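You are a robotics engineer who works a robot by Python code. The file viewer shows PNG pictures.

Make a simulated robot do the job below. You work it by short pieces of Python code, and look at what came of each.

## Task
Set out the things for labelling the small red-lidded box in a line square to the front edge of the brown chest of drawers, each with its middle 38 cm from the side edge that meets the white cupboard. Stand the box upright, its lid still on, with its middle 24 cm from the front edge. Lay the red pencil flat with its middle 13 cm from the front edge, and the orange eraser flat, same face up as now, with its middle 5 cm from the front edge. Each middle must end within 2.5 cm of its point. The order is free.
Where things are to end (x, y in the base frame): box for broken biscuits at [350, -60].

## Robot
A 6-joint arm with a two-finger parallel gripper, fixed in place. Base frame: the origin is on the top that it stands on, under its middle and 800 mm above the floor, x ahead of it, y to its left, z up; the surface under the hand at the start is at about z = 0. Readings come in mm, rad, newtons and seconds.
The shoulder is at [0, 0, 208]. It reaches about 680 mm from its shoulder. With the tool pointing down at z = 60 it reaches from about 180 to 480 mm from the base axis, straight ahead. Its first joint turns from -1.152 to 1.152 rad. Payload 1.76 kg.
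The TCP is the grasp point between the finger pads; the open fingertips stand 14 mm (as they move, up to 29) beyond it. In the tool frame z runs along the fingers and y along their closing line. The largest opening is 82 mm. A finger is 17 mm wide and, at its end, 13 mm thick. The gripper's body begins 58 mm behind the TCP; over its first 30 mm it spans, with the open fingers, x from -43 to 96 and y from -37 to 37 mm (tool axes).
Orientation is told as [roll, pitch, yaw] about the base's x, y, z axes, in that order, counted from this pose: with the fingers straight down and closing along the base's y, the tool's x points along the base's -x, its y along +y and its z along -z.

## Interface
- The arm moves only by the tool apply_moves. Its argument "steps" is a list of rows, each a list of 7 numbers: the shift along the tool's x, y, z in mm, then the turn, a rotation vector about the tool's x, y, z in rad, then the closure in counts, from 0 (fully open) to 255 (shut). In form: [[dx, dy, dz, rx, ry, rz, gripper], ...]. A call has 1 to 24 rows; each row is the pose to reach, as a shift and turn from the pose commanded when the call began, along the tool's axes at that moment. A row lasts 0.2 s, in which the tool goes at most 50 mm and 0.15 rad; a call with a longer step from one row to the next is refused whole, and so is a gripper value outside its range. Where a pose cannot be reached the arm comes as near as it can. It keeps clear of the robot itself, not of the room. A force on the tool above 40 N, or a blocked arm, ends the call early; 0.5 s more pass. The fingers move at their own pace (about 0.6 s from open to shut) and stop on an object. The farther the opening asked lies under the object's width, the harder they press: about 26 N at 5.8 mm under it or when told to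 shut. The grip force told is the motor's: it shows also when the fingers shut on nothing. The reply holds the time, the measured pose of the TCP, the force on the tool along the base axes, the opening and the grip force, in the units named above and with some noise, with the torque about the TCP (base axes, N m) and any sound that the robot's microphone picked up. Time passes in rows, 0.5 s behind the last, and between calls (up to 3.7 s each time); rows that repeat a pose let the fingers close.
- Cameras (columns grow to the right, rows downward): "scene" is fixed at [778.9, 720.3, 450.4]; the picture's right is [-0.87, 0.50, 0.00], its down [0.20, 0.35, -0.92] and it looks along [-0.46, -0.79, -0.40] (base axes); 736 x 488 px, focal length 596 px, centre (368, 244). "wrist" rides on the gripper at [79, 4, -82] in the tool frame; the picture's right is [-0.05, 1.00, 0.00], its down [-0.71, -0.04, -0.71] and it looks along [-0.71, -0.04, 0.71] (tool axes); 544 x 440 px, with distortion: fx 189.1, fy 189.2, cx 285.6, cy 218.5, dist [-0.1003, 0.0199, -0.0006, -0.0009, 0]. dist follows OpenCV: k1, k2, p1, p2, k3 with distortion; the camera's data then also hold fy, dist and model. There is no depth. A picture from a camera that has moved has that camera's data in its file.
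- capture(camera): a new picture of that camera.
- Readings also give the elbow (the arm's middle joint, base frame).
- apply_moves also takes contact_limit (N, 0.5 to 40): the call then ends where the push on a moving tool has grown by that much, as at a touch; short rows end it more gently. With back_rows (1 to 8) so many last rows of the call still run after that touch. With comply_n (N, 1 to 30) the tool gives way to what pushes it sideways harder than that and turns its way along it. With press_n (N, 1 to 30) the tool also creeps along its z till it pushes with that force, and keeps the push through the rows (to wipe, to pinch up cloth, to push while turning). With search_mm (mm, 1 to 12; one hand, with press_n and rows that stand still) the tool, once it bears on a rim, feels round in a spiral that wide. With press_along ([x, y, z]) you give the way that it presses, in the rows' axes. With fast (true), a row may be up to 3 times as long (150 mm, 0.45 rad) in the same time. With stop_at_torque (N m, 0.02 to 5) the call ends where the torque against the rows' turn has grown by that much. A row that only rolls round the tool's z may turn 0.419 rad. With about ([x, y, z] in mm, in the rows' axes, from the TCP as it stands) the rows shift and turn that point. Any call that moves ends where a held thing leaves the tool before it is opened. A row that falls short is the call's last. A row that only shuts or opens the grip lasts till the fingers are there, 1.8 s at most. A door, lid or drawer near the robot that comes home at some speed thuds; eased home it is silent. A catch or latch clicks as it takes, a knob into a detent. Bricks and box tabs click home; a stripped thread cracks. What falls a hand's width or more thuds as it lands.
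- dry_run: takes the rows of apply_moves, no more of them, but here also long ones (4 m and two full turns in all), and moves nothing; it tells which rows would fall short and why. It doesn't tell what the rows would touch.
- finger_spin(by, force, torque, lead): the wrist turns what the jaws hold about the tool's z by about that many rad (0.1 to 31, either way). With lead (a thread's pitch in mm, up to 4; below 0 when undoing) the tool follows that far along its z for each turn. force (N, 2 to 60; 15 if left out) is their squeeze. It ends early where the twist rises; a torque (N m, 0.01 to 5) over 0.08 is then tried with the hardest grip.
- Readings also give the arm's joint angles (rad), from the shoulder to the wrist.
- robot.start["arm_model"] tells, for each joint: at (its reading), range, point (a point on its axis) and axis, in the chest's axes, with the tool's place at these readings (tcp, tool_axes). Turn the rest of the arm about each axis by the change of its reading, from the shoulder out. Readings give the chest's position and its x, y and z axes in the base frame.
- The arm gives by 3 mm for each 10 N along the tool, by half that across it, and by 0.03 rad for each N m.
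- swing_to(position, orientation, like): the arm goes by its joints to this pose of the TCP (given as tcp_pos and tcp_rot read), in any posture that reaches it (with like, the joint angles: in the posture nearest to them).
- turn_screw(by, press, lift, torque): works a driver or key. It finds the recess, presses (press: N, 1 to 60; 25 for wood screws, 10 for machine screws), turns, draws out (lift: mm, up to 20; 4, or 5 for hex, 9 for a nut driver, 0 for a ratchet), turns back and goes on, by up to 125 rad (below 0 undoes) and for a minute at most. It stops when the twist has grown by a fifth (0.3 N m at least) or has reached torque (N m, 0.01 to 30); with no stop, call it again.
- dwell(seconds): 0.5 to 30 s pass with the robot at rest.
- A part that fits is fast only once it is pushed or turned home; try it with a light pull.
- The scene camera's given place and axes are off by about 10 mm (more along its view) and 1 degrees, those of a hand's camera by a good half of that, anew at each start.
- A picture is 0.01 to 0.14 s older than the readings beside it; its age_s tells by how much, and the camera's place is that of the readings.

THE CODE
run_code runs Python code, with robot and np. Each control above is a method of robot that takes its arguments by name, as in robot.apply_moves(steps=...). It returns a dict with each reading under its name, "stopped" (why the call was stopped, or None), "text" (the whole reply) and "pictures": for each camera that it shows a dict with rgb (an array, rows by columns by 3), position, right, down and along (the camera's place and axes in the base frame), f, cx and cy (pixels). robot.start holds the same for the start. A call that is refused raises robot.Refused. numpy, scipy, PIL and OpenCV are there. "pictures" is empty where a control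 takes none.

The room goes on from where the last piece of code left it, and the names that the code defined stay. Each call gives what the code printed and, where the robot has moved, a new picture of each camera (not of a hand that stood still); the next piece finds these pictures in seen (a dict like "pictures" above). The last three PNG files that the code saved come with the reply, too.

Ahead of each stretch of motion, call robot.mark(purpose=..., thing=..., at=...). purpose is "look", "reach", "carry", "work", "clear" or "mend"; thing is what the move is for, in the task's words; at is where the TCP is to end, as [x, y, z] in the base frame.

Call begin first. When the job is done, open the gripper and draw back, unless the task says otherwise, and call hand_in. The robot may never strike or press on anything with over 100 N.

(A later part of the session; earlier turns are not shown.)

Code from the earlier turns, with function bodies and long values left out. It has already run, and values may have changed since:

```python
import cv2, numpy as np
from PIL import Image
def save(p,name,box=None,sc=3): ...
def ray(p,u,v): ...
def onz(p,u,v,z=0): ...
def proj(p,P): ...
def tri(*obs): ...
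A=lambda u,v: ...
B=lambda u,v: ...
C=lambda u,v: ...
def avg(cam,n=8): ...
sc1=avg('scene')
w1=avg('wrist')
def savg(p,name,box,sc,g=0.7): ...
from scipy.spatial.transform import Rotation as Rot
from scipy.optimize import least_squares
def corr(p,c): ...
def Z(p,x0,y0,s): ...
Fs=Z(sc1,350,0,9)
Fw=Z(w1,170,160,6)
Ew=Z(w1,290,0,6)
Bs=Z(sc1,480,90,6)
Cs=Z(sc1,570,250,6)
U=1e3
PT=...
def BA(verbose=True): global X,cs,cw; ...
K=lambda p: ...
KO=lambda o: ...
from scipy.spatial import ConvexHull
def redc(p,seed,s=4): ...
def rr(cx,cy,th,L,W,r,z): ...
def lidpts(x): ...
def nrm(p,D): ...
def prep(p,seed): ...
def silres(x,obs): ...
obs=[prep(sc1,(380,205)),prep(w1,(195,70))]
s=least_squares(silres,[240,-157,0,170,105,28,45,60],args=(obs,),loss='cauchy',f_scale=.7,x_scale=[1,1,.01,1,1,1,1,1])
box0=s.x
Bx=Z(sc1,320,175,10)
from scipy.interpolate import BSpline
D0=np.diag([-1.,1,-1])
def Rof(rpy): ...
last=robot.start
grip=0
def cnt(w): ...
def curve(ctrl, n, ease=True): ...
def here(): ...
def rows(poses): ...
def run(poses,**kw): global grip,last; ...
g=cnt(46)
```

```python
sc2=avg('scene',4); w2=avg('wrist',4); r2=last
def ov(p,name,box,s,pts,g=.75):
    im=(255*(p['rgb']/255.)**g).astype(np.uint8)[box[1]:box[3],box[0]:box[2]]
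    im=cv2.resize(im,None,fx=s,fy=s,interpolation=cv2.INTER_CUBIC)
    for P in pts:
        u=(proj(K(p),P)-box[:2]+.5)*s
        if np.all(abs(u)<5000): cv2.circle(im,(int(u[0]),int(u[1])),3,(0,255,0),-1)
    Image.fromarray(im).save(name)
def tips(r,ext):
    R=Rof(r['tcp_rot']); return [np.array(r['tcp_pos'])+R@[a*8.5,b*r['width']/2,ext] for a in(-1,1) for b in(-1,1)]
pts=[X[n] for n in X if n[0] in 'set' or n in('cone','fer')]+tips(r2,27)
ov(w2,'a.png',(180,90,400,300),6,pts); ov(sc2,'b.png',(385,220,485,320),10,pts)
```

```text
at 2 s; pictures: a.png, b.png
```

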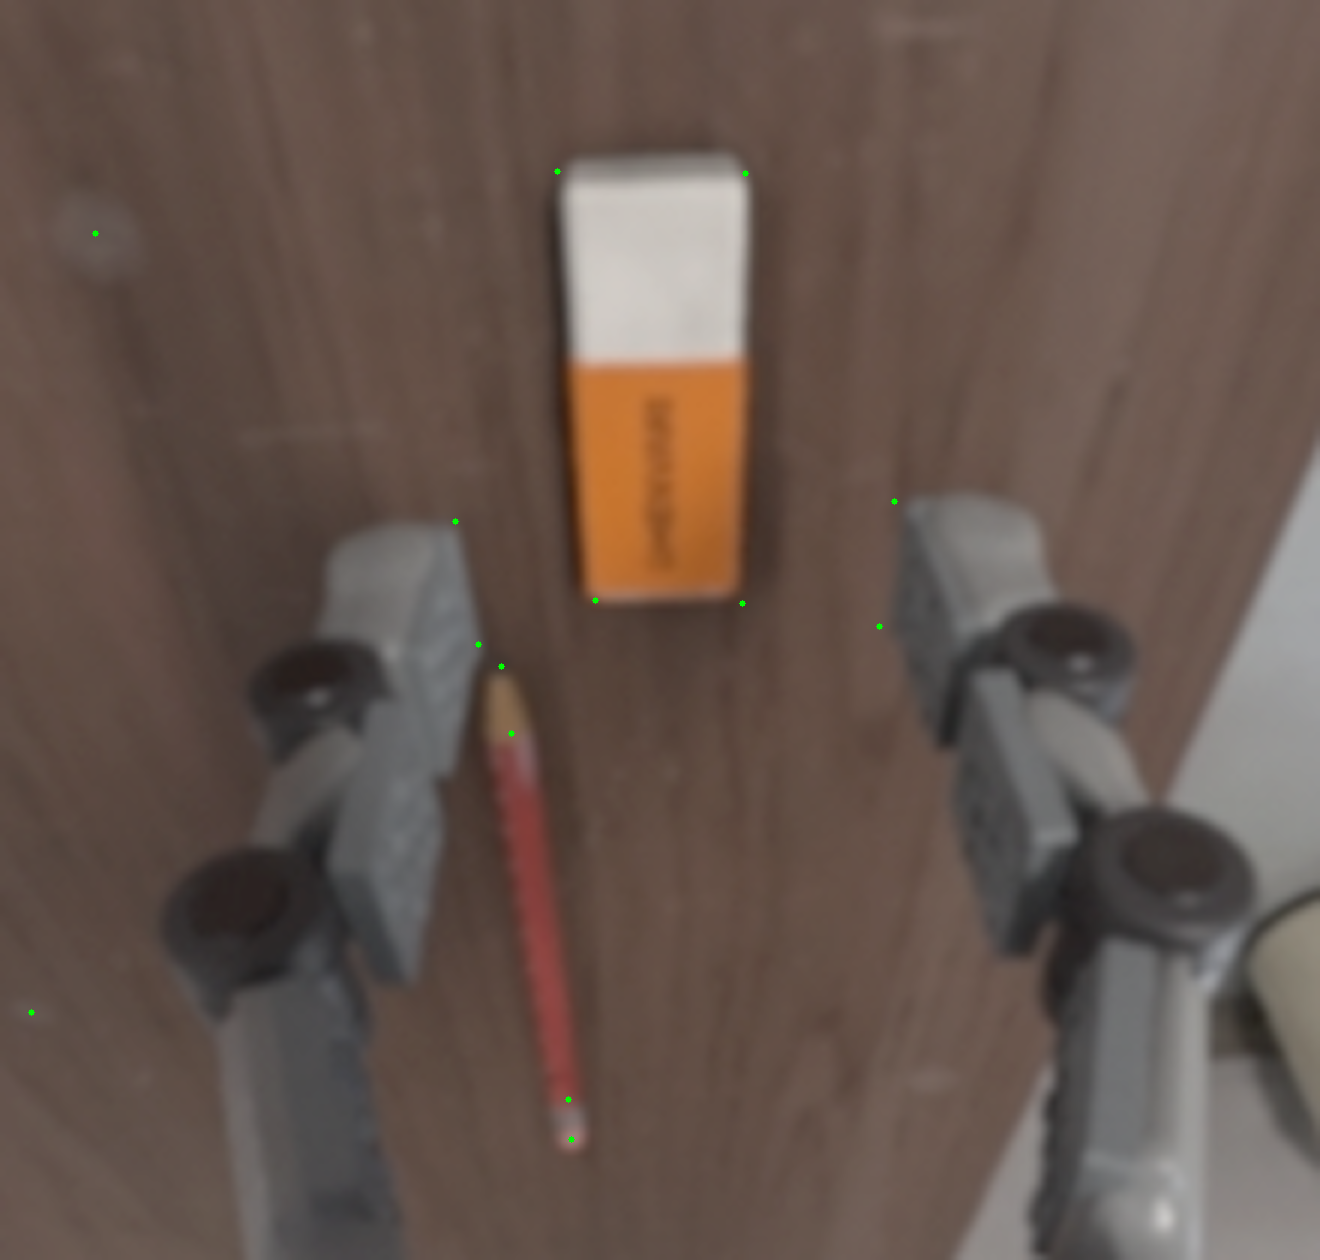

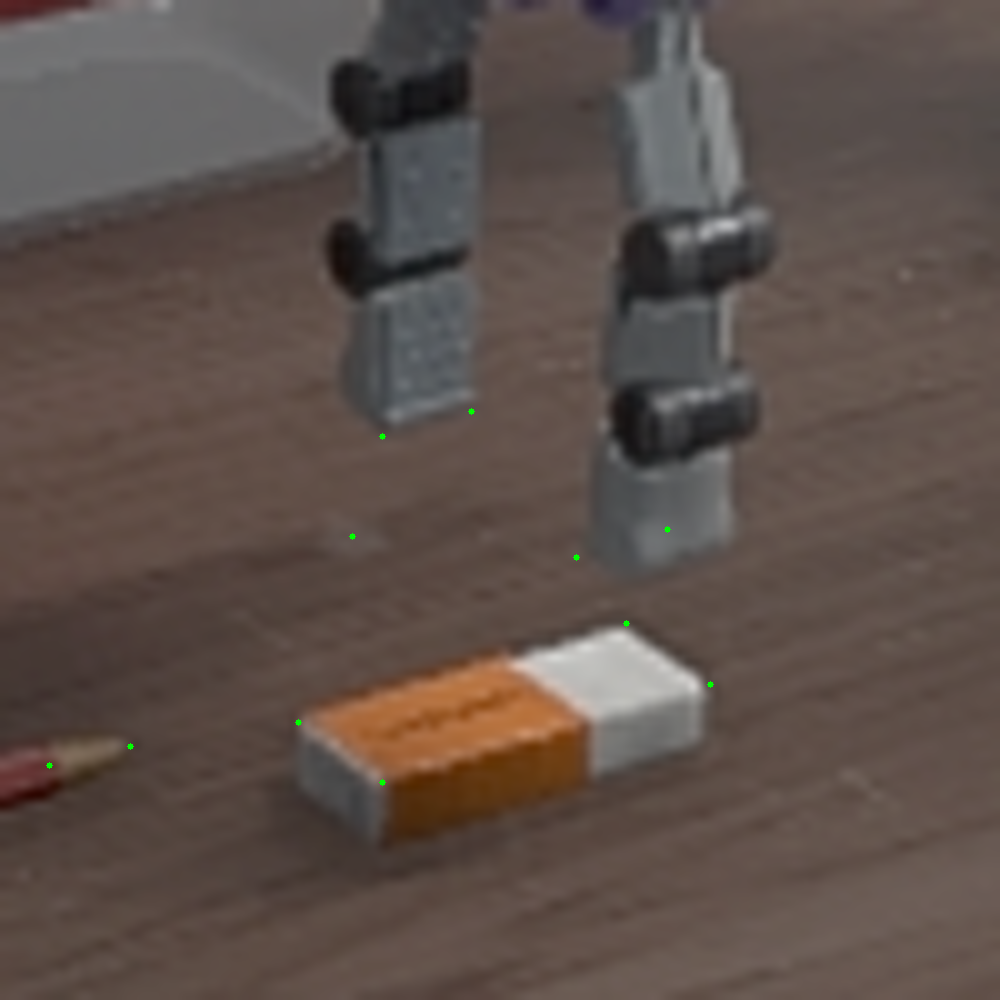

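```python
robot.mark(purpose='reach',thing='orange eraser',at=[286.6,77,32])
P=list(curve([here(),[286.6,77,32,0,0,.026,grip]],4))
P.append([286.6,77,32,0,0,.026,cnt(15)])
r=run(P)
```

```text
clock: 4.2
tcp_pos: [286.5, 77.9, 32.9]
tcp_rot: [0.0, -0.002, 0.025]
wrist_force: [-1.0, 0.0, 0.5]
moment: [-0.01, 0.01, 0.0]
width: 22.0
grasp_force: 15.4
joint angles: [-0.265, 0.442, 0.0, 2.023, 0.002, 0.675, 0.237]
elbow: [117.1, 29.7, 405.9]
joints allow a turn about the tool's z of: [2.618, -3.142]
chest position: [-0.3, 0.3, 208.1]
chest axes: [[1.0, 0.0, 0.0], [0.0, 1.0, 0.0], [0.0, 0.0, 1.0]]
at 4 s; pictures: scene, wrist
```

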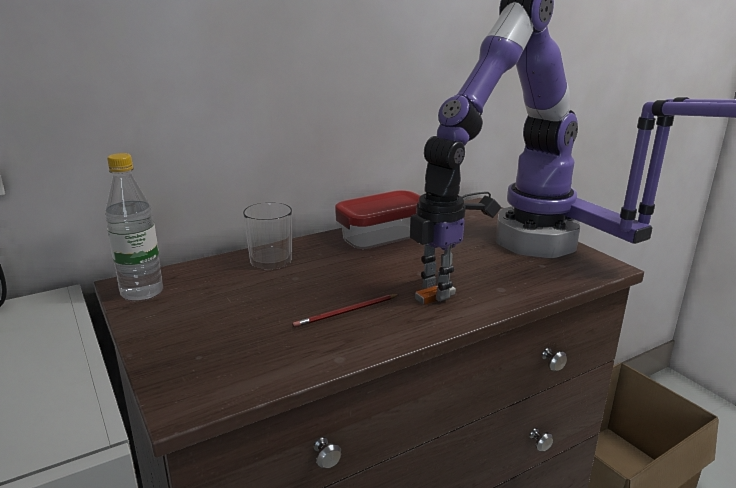

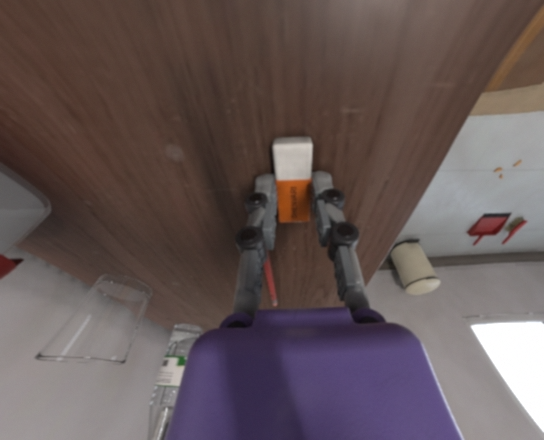

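```python
robot.mark(purpose='carry',thing='orange eraser',at=[350,130,32.7])
h=here()
r=run(curve([h,[h[0],h[1],68,0,0,.025,grip],[350,130,68,0,0,0,grip],[350,130,32.7,0,0,0,grip]],10))
```

```text
clock: 6.5
tcp_pos: [349.9, 128.6, 32.0]
tcp_rot: [0.001, 0.0, -0.002]
wrist_force: [-1.2, -1.3, 2.1]
moment: [-0.05, 0.05, 0.01]
width: 22.0
grasp_force: 25.6
joint angles: [-0.354, 0.693, 0.0, 1.581, -0.002, 0.867, 0.356]
elbow: [154.5, 58.6, 371.8]
joints allow a turn about the tool's z of: [2.618, -3.316]
chest position: [-0.3, 0.3, 208.1]
chest axes: [[1.0, 0.0, 0.0], [0.0, 1.0, 0.0], [0.0, 0.0, 1.0]]
at 7 s; pictures: scene, wrist
```

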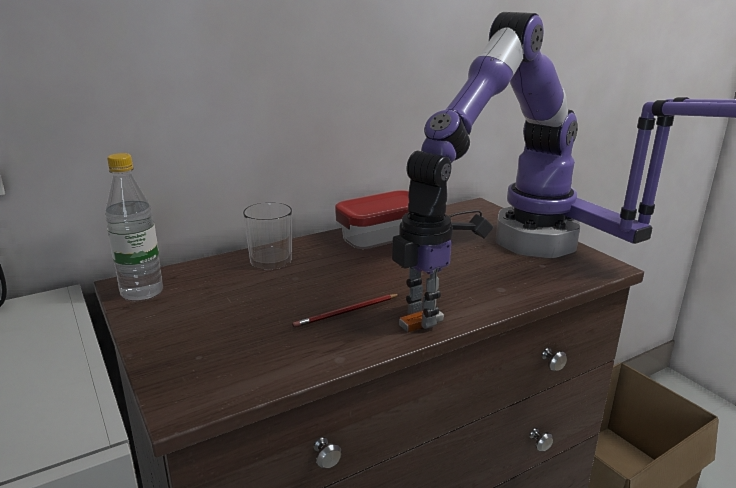

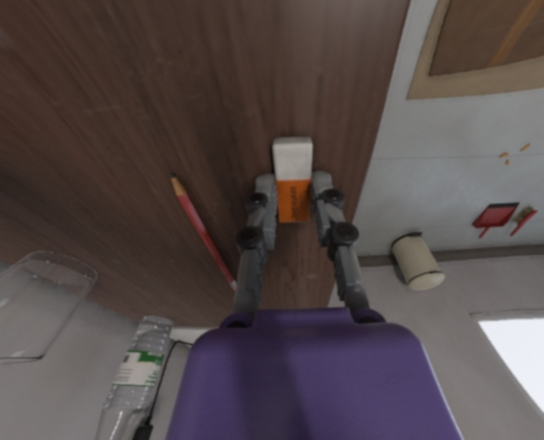

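```python
w3=seen['wrist']
h=here(); g=cnt(36)
robot.mark(purpose='clear',thing='orange eraser',at=[350,129,55])
run([[*h[:6],g],[h[0],h[1],40,0,0,0,g],[h[0],h[1],55,0,0,0,g]])
robot.mark(purpose='reach',thing='red pencil',at=[423,50.4,30.3])
h=here()
r=run(curve([h,[415,58,72,0,0,.006,g],[423,50.4,48,0,0,.006,g]],6))
```

```text
clock: 8.0
tcp_pos: [350.1, 128.9, 54.2]
tcp_rot: [0.001, 0.0, -0.002]
wrist_force: [0.9, 0.1, -0.5]
moment: [0.0, -0.03, 0.01]
width: 35.7
grasp_force: 0.1
joint angles: [-0.353, 0.639, 0.0, 1.569, -0.002, 0.934, 0.354]
elbow: [147.0, 54.7, 379.3]
joints allow a turn about the tool's z of: [2.618, -3.316]
chest position: [-0.3, 0.3, 208.1]
chest axes: [[1.0, 0.0, 0.0], [0.0, 1.0, 0.0], [0.0, 0.0, 1.0]]
clock: 9.8
tcp_pos: [422.0, 50.6, 47.8]
tcp_rot: [-0.002, -0.004, 0.005]
wrist_force: [-0.1, 0.2, 0.0]
moment: [0.0, -0.01, 0.02]
width: 35.7
grasp_force: 0.1
joint angles: [-0.12, 0.873, 0.0, 1.18, 0.007, 1.084, 0.108]
elbow: [189.2, 24.9, 337.0]
joints allow a turn about the tool's z of: [2.793, -2.967]
chest position: [-0.3, 0.3, 208.1]
chest axes: [[1.0, 0.0, 0.0], [0.0, 1.0, 0.0], [0.0, 0.0, 1.0]]
at 10 s; pictures: scene, wrist
```

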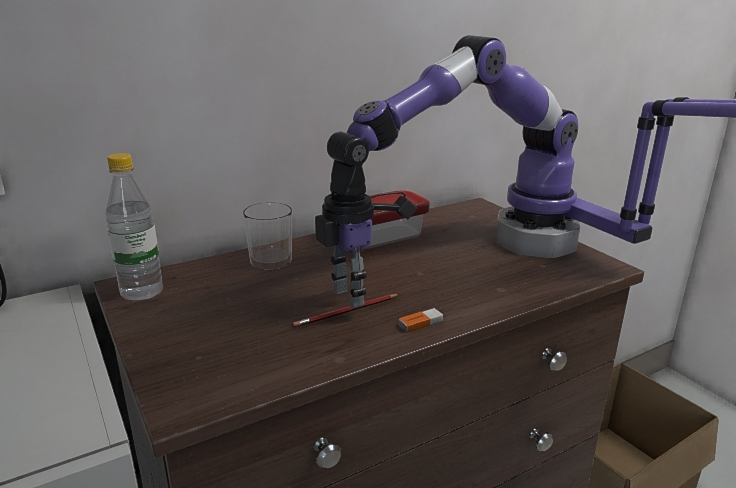

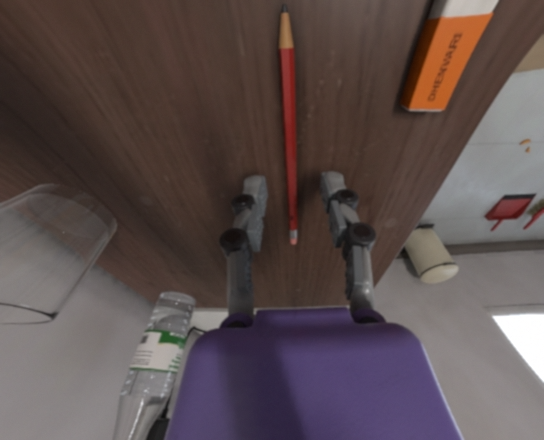

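```python
sc4=avg('scene',4); w4=avg('wrist',4); r4=last
pts=[X[n] for n in ('tip','cone','fer','end','s2')]+tips(r4,28.3)
ov(w4,'a.png',(180,20,400,300),5,pts); ov(sc4,'b.png',(280,250,460,350),8,pts)
```

```text
at 10 s; pictures: a.png, b.png
```

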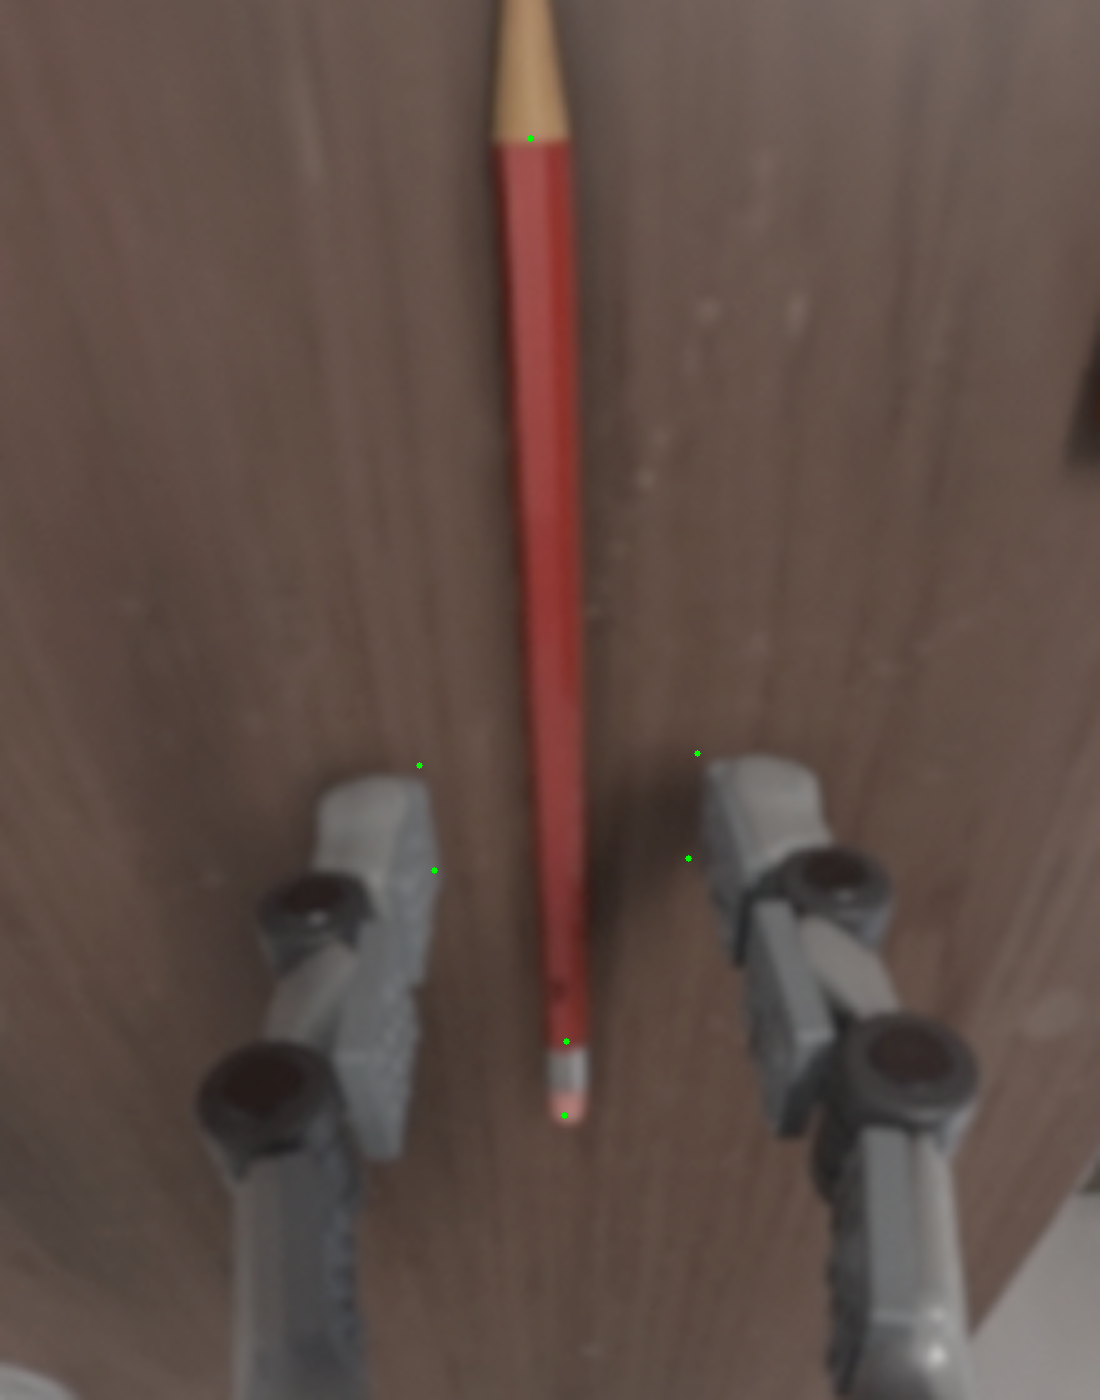

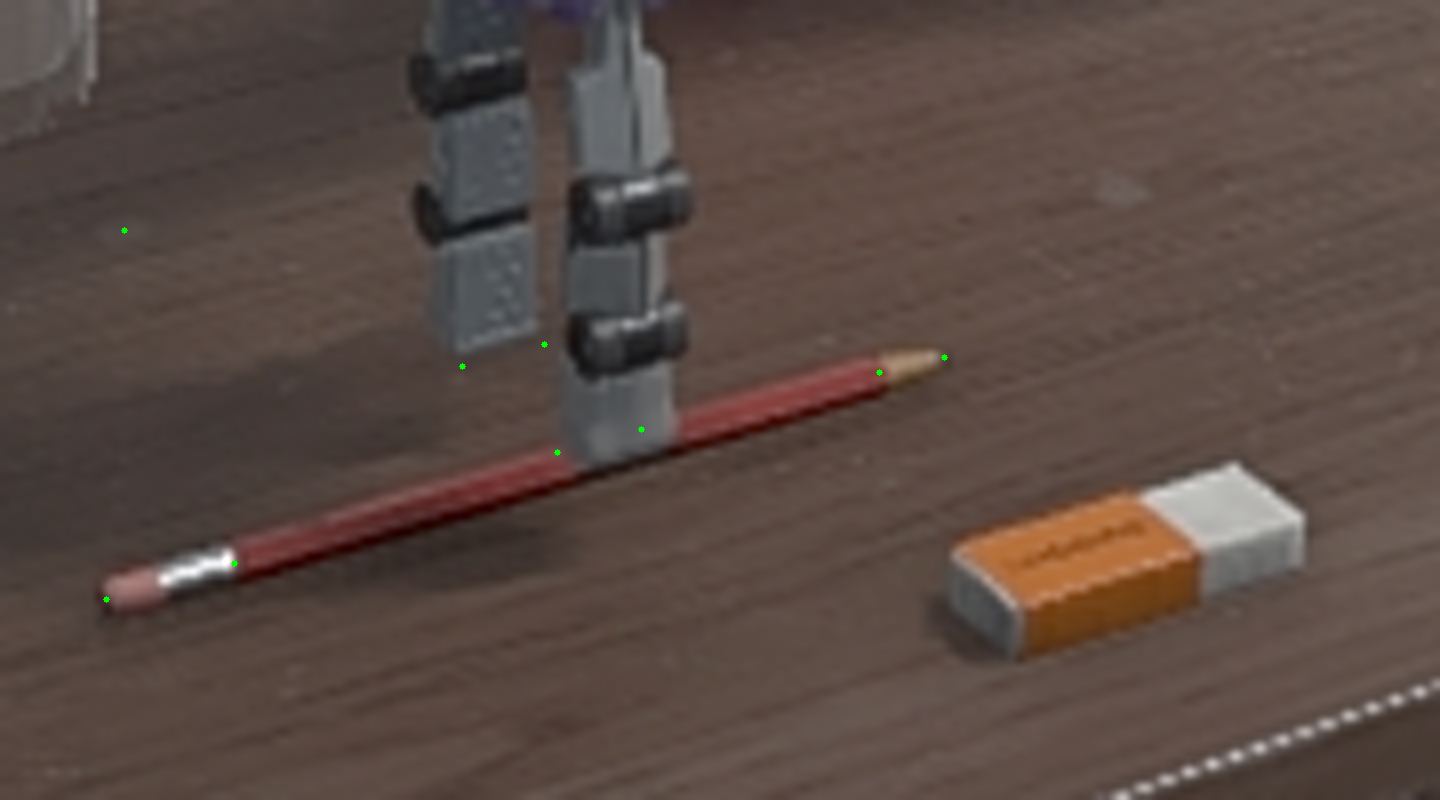

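```python
robot.mark(purpose='reach',thing='red pencil',at=[422.5,50.3,29.8])
T=[422.5,50.3,29.8,0,0,.006]
P=list(curve([here(),[*T,cnt(26)]],3))+[[*T,255]]
r=run(P)
```

```text
clock: 11.1
tcp_pos: [423.9, 50.7, 31.1]
tcp_rot: [0.001, 0.003, 0.007]
wrist_force: [0.1, 0.6, 1.9]
moment: [0.0, 0.01, 0.05]
width: 6.6
grasp_force: 25.2
joint angles: [-0.119, 0.92, 0.0, 1.169, -0.005, 1.058, 0.115]
elbow: [202.4, 23.4, 328.1]
joints allow a turn about the tool's z of: [2.793, -2.967]
chest position: [-0.3, 0.3, 208.1]
chest axes: [[1.0, 0.0, 0.0], [0.0, 1.0, 0.0], [0.0, 0.0, 1.0]]
at 11 s; pictures: scene, wrist
```

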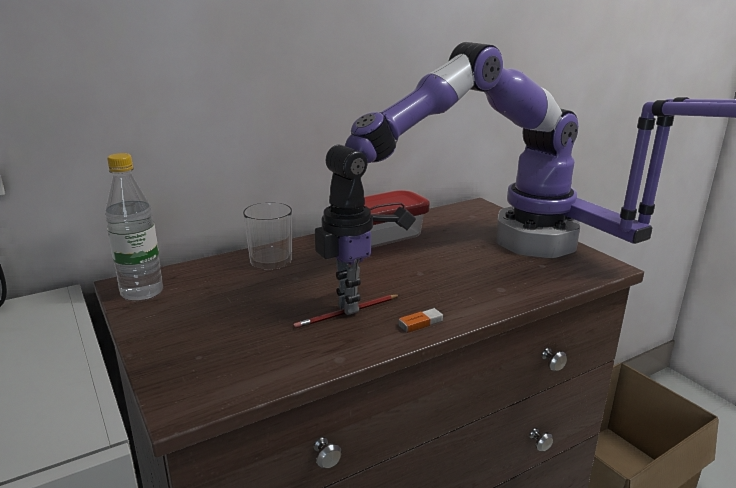

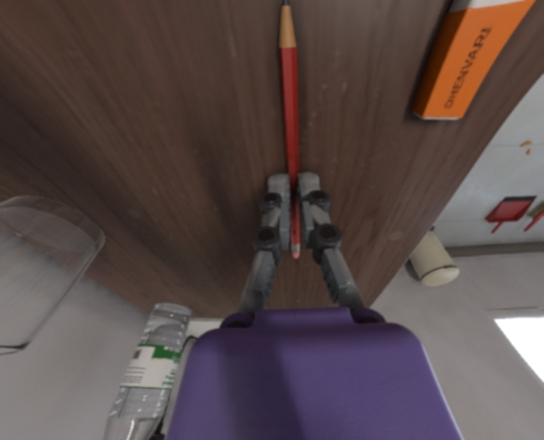

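```python
robot.mark(purpose='carry',thing='red pencil',at=[351.5,50,31.4])
h=here()
r=run(curve([h,[h[0],h[1],58,0,0,.006,grip],[351.5,50,58,0,0,0,grip],[351.5,50,31.4,0,0.002,0,grip]],9))
```

```text
clock: 12.2
tcp_pos: [397.4, 51.0, 57.0]
tcp_rot: [0.002, 0.001, 0.007]
wrist_force: [-0.5, 0.1, 0.0]
moment: [-0.02, -0.02, 0.02]
width: 0.3
grasp_force: 21.9
joint angles: [-0.126, 0.747, 0.0, 1.372, -0.003, 1.025, 0.12]
elbow: [174.0, 23.0, 362.7]
joints allow a turn about the tool's z of: [2.793, -3.142]
chest position: [-0.3, 0.3, 208.1]
chest axes: [[1.0, 0.0, 0.0], [0.0, 1.0, 0.0], [0.0, 0.0, 1.0]]
stopped in row 4: the held thing left the tool; the commanded pose is now the measured one
at 12 s; pictures: scene, wrist
```

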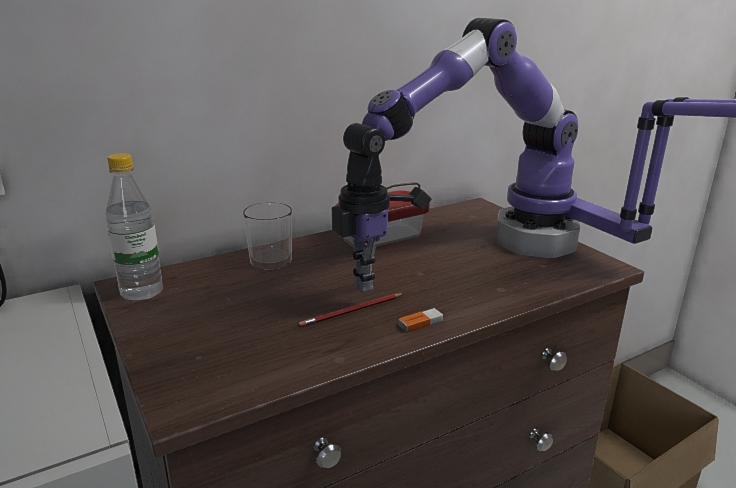

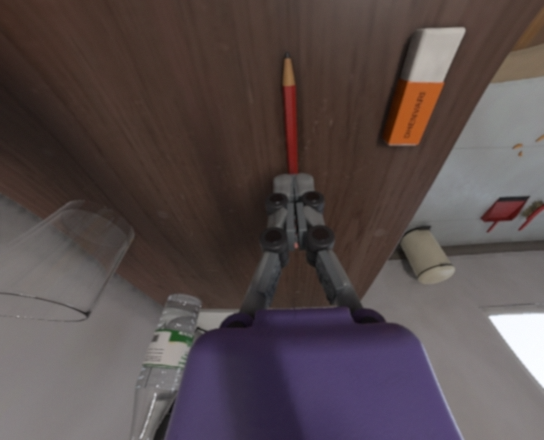

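```python
sc5=avg('scene',6); w5=avg('wrist',6); r5=last
pts=tips(r5,28)
ov(w5,'a.png',(230,40,360,270),6,pts); ov(sc5,'b.png',(290,255,420,335),11,pts)
```

```text
at 12 s; pictures: a.png, b.png
```

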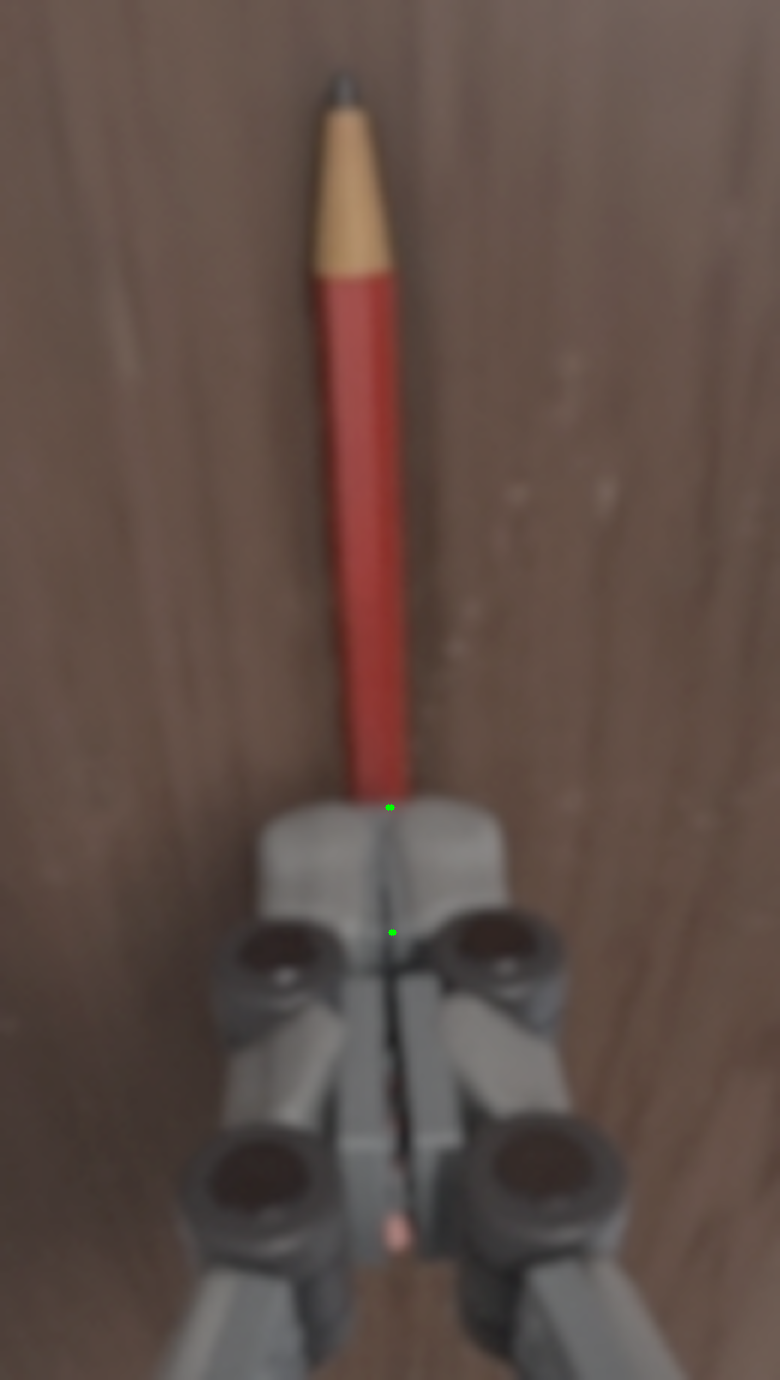

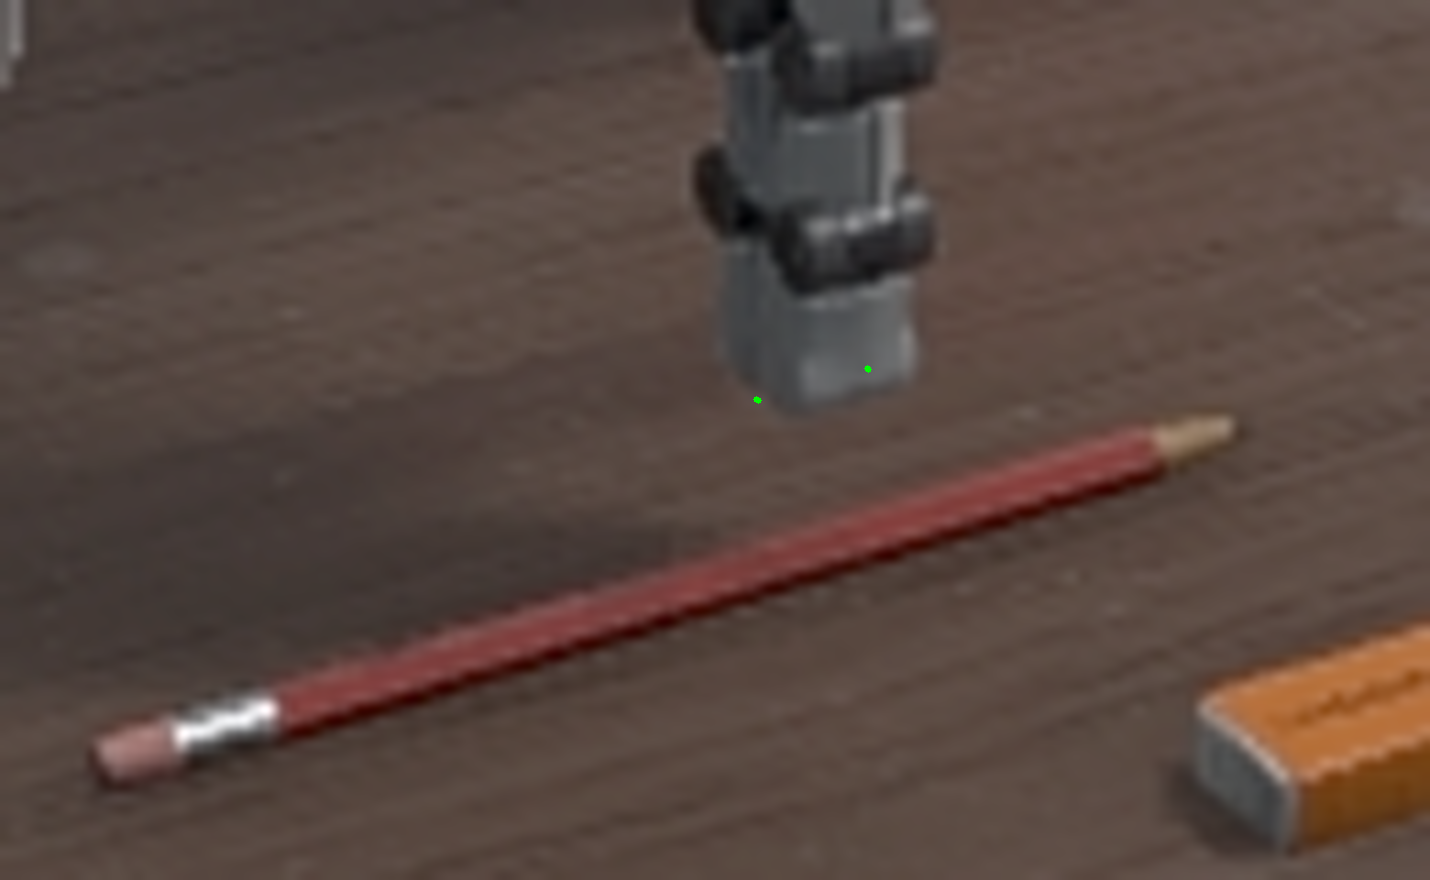

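```python
a=Z(w5,230,40,6); b=Z(sc5,290,255,11)
t1,t2=onz(*KO(a(343,70)),3.6),onz(*KO(b(1248,424)),3.6); e1,e2=onz(*KO(a(398,1243)),3.6),onz(*KO(b(100,760)),3.6)
print(t1,t2,e1,e2)
pc=((t1+t2)/2+(e1*.3+e2*.7))/2; py=np.arctan2((e1-t1)[1],(e1-t1)[0]); print(pc,np.degrees(py))
robot.mark(purpose='mend',thing='red pencil',at=[float(pc[0]),float(pc[1]),28])
h=here(); g=cnt(24); h[6]=g
run(curve([h,[pc[0],pc[1],52,0,0,py,g],[pc[0],pc[1],38,0,0,py,g]],4))
r=run([[pc[0],pc[1],z,0,0,py,g] for z in (34,31,29.5,28.5,27.7,27)],contact_limit=3)
```

```text
[327.2  48.8   3.6] [327.3  50.6   3.6] [502.6  52.8   3.6] [501.6  51.5   3.6]
[414.6  50.8   3.6] 1.320732142740893
clock: 13.4
tcp_pos: [414.1, 49.4, 38.1]
tcp_rot: [0.002, 0.003, 0.022]
wrist_force: [-0.2, 0.8, 0.2]
moment: [0.01, -0.01, 0.01]
width: 23.8
grasp_force: 0.1
joint angles: [-0.119, 0.862, 0.0, 1.248, -0.003, 1.033, 0.098]
elbow: [189.9, 22.3, 338.6]
joints allow a turn about the tool's z of: [2.793, -2.967]
chest position: [-0.3, 0.3, 208.1]
chest axes: [[1.0, 0.0, 0.0], [0.0, 1.0, 0.0], [0.0, 0.0, 1.0]]
clock: 15.2
tcp_pos: [413.7, 52.3, 27.8]
tcp_rot: [0.0, -0.006, 0.025]
wrist_force: [0.0, 0.1, 0.6]
moment: [-0.01, 0.02, -0.01]
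width: 23.8
grasp_force: 0.0
joint angles: [-0.126, 0.881, 0.0, 1.255, 0.005, 1.0, 0.096]
elbow: [188.6, 22.8, 336.4]
joints allow a turn about the tool's z of: [2.793, -2.967]
chest position: [-0.3, 0.3, 208.1]
chest axes: [[1.0, 0.0, 0.0], [0.0, 1.0, 0.0], [0.0, 0.0, 1.0]]
stopped in row 6: the force on the tool changed by as much as was asked; the commanded pose now lies on the row's line, as far along as the tool got
at 15 s; pictures: scene, wrist
```

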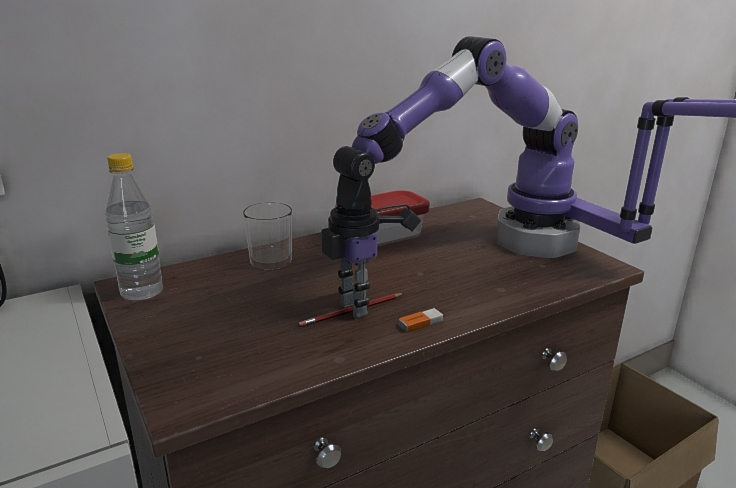

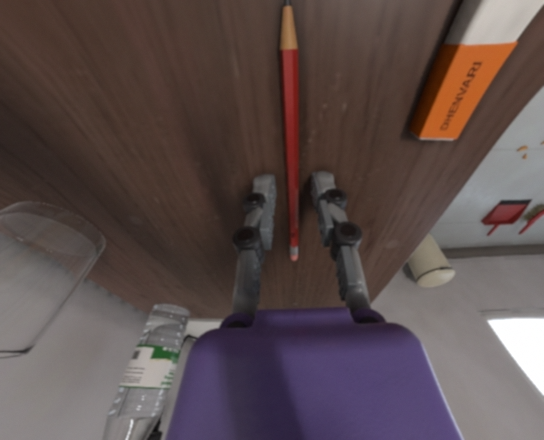

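```python
h=here()
r=run([[h[0],h[1]-.8,h[2]+.2,*h[3:6],cnt(2)]])
```

```text
clock: 16.2
tcp_pos: [414.8, 51.3, 27.8]
tcp_rot: [-0.003, -0.008, 0.025]
wrist_force: [-0.8, 0.1, -0.1]
moment: [-0.04, -0.03, 0.0]
width: 7.5
grasp_force: 22.8
joint angles: [-0.124, 0.878, 0.0, 1.26, 0.005, 0.998, 0.096]
elbow: [188.6, 22.8, 336.4]
joints allow a turn about the tool's z of: [2.793, -2.967]
chest position: [-0.3, 0.3, 208.1]
chest axes: [[1.0, 0.0, 0.0], [0.0, 1.0, 0.0], [0.0, 0.0, 1.0]]
at 16 s; pictures: scene, wrist
```

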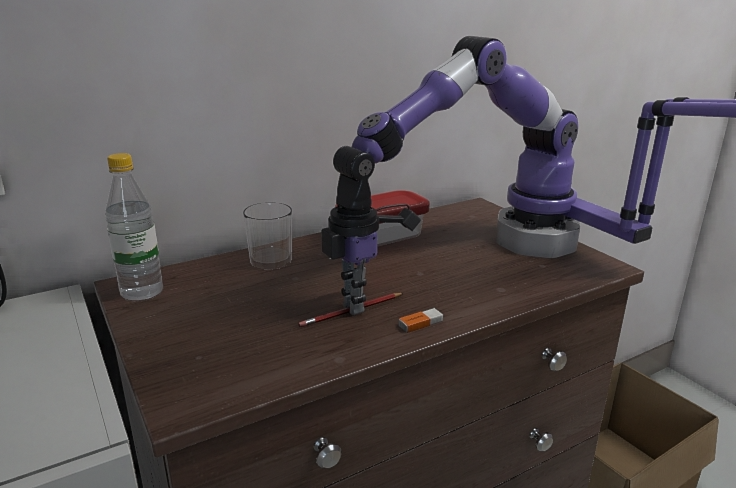

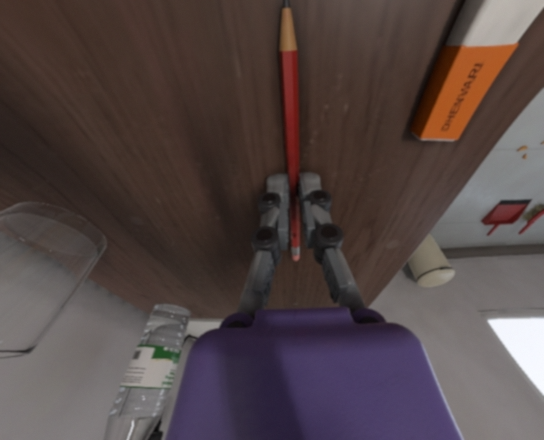

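```python
robot.mark(purpose='carry',thing='red pencil',at=[350,50,28.2])
h=here(); o=h[3:5]
r=run(curve([h,[h[0],h[1],46,*o,h[5],grip],[350,50,46,*o,0,grip],[350,50,28.2,*o,0,grip]],9))
```

```text
clock: 18.5
tcp_pos: [350.1, 50.2, 29.6]
tcp_rot: [-0.005, -0.002, -0.002]
wrist_force: [-0.6, 0.5, 0.2]
moment: [-0.01, -0.03, 0.04]
width: 7.5
grasp_force: 22.6
joint angles: [-0.145, 0.634, 0.0, 1.703, 0.007, 0.801, 0.141]
elbow: [156.6, 24.3, 378.4]
joints allow a turn about the tool's z of: [2.793, -3.142]
chest position: [-0.3, 0.3, 208.1]
chest axes: [[1.0, 0.0, 0.0], [0.0, 1.0, 0.0], [0.0, 0.0, 1.0]]
at 18 s; pictures: scene, wrist
```

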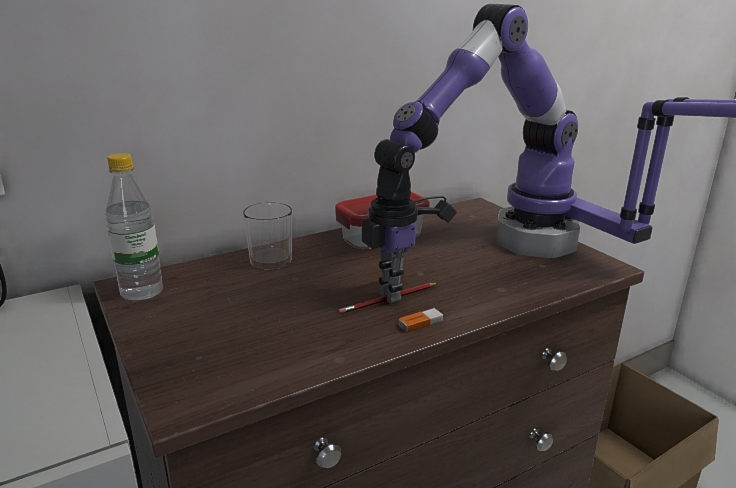

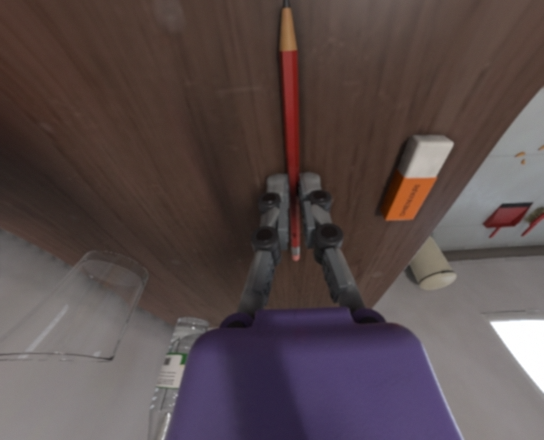

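```python
h=here(); g=cnt(34)
robot.mark(purpose='clear',thing='red pencil',at=[350,50,55])
run([[h[0],h[1],28.3,*h[3:6],grip],[h[0],h[1],28.3,*h[3:6],g],[h[0],h[1],37,*h[3:6],g],[h[0],h[1],55,0,0,0,g]])
robot.mark(purpose='reach',thing='small red-lidded box',at=[228,-157,89])
r=run(curve([here(),[340,30,135,0,0,0,g],[228,-157,145,0,0,.009,g],[228,-157,106,0,0,.009,g]],10))
```

```text
clock: 20.1
tcp_pos: [349.3, 50.0, 53.9]
tcp_rot: [0.007, -0.001, -0.003]
wrist_force: [0.7, -0.3, 0.4]
moment: [0.0, 0.03, 0.02]
width: 33.6
grasp_force: 0.0
joint angles: [-0.136, 0.569, 0.0, 1.693, -0.009, 0.876, 0.145]
elbow: [143.7, 20.7, 389.4]
joints allow a turn about the tool's z of: [2.793, -3.142]
chest position: [-0.3, 0.3, 208.1]
chest axes: [[1.0, 0.0, 0.0], [0.0, 1.0, 0.0], [0.0, 0.0, 1.0]]
clock: 22.6
tcp_pos: [230.1, -158.1, 107.7]
tcp_rot: [0.001, -0.001, 0.015]
wrist_force: [-0.4, 0.7, -0.2]
moment: [0.02, 0.01, -0.01]
width: 33.6
grasp_force: 0.1
joint angles: [0.599, 0.175, 0.0, 2.035, 0.0, 0.932, -0.614]
elbow: [52.5, -35.9, 430.4]
joints allow a turn about the tool's z of: [3.491, -2.269]
chest position: [-0.3, 0.3, 208.1]
chest axes: [[1.0, 0.0, 0.0], [0.0, 1.0, 0.0], [0.0, 0.0, 1.0]]
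at 23 s; pictures: scene, wrist
```

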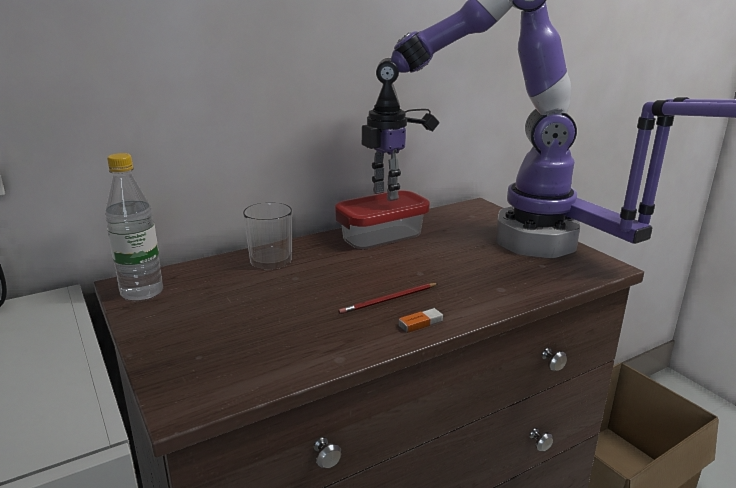

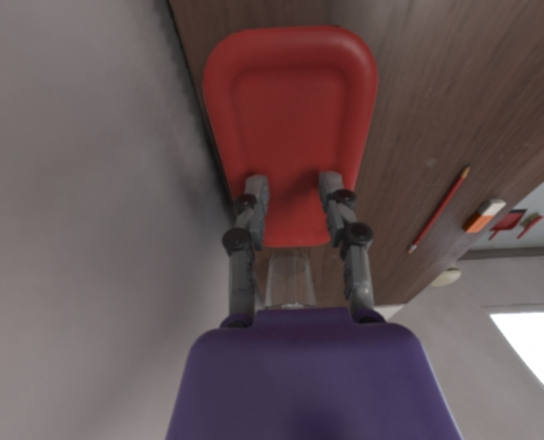

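```python
w6=seen['wrist']; sc6=seen['scene']
print([onz(K(w6),u,v,62) for u,v in [(290,27),(297,247),(205,95),(377,90)]])
r=run([[228.5,-157,z,0,0,.009,grip] for z in (102,97,94,92,90,88,86,84,82)],contact_limit=3)
```

```text
[array([ 151.3, -158.9,   62. ]), array([ 329.1, -154.4,   62. ]), array([ 178.8, -208.7,   62. ]), array([ 179.3, -109.3,   62. ])]
clock: 24.4
tcp_pos: [228.8, -156.9, 91.7]
tcp_rot: [-0.001, 0.0, 0.007]
wrist_force: [0.0, -0.9, 1.4]
moment: [0.0, 0.0, 0.02]
width: 33.6
grasp_force: 0.2
joint angles: [0.6, 0.204, 0.0, 2.07, 0.002, 0.867, -0.607]
elbow: [58.3, -37.0, 427.9]
joints allow a turn about the tool's z of: [3.491, -2.269]
chest position: [-0.3, 0.3, 208.1]
chest axes: [[1.0, 0.0, 0.0], [0.0, 1.0, 0.0], [0.0, 0.0, 1.0]]
stopped in row 6: the force on the tool changed by as much as was asked; the commanded pose now lies on the row's line, as far along as the tool got
at 24 s; pictures: scene, wrist
```

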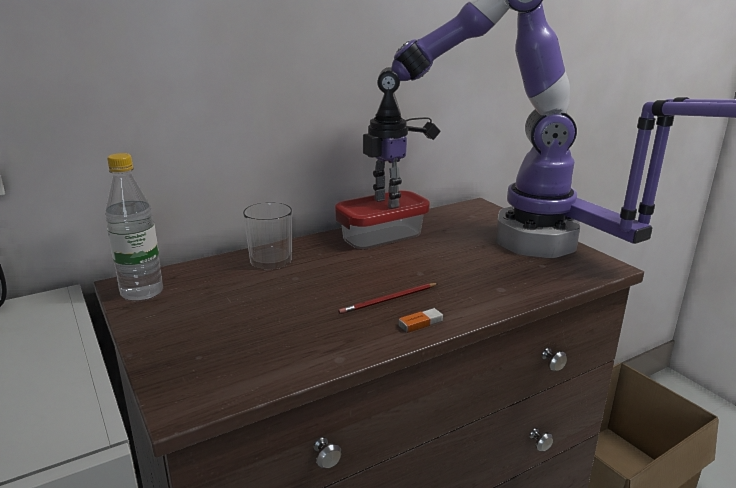

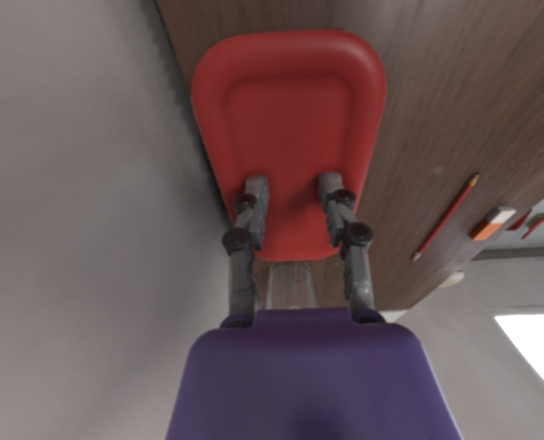

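```python
w7=seen['wrist']; r7=last
robot.mark(purpose='work',thing='small red-lidded box',at=[340,-59.5,91])
h=here()
P=[h,h]+list(curve([h,[h[0]+32,h[1]+40,*h[2:]]],8))
r=run(P,press_n=6)
```

```text
clock: 26.9
tcp_pos: [260.5, -116.4, 90.8]
tcp_rot: [-0.005, -0.002, 0.006]
wrist_force: [-1.7, -1.6, 6.7]
moment: [-0.07, 0.02, -0.05]
width: 34.1
grasp_force: 0.8
joint angles: [0.419, 0.232, 0.0, 2.032, 0.009, 0.874, -0.429]
elbow: [69.5, -32.3, 424.3]
joints allow a turn about the tool's z of: [3.316, -2.443]
chest position: [-0.3, 0.3, 208.1]
chest axes: [[1.0, 0.0, 0.0], [0.0, 1.0, 0.0], [0.0, 0.0, 1.0]]
at 27 s; pictures: scene, wrist
```

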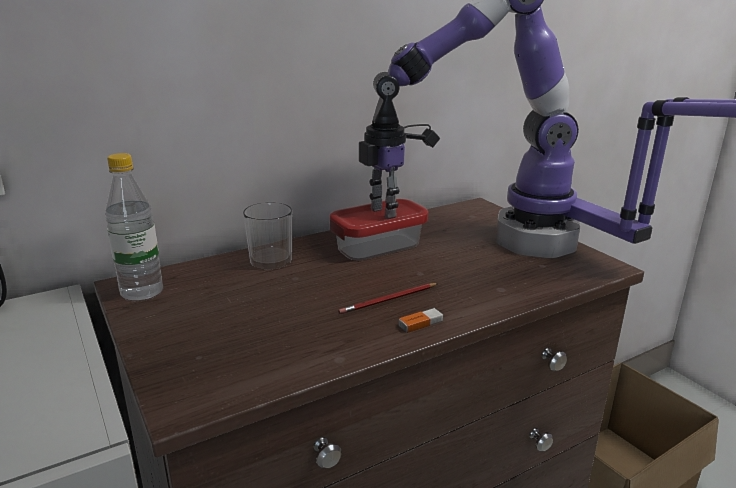

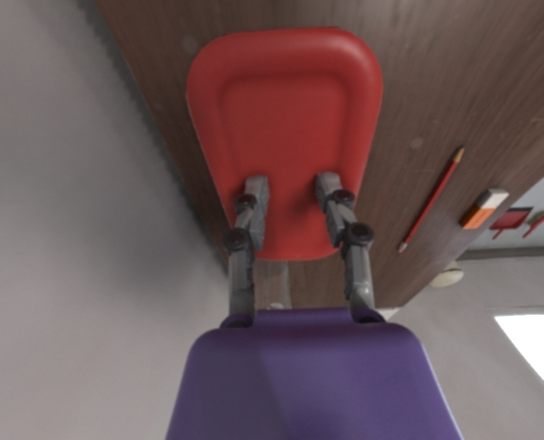

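```python
robot.mark(purpose='work',thing='small red-lidded box',at=[341.5,-57.5,91])
h=here()
r=run(curve([h,[341.5,-57.5,h[2],h[3],h[4],0,grip]],12),press_n=6)
```

```text
clock: 29.6
tcp_pos: [340.1, -57.9, 92.7]
tcp_rot: [-0.009, 0.003, 0.003]
wrist_force: [-2.9, -1.6, 6.1]
moment: [-0.05, 0.07, 0.01]
width: 34.1
grasp_force: 0.5
joint angles: [0.162, 0.461, 0.0, 1.696, 0.016, 0.986, -0.178]
elbow: [124.1, -20.9, 402.7]
joints allow a turn about the tool's z of: [3.142, -2.793]
chest position: [-0.3, 0.3, 208.1]
chest axes: [[1.0, 0.0, 0.0], [0.0, 1.0, 0.0], [0.0, 0.0, 1.0]]
at 30 s; pictures: scene, wrist
```

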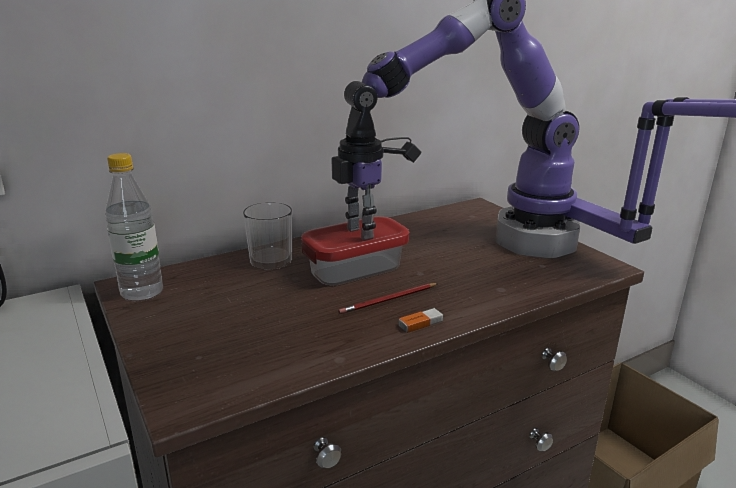

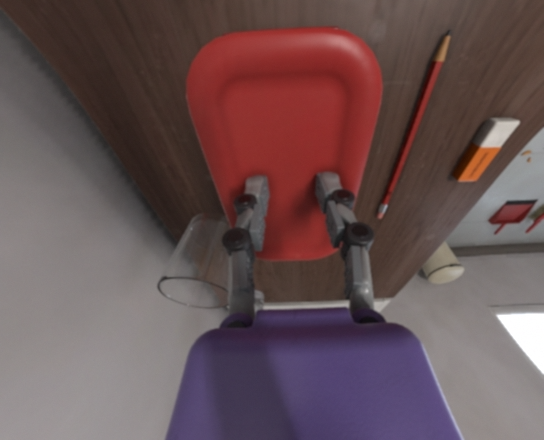

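```python
sc8=avg('scene',4); w8=avg('wrist',4)
pts=list(rr(350,-60,0,box0[3],box0[4],box0[5],63))
ov(w8,'a.png',(160,0,544,300),3,pts); ov(sc8,'b.png',(290,180,460,345),6,pts)
```

```text
at 30 s; pictures: a.png, b.png
```

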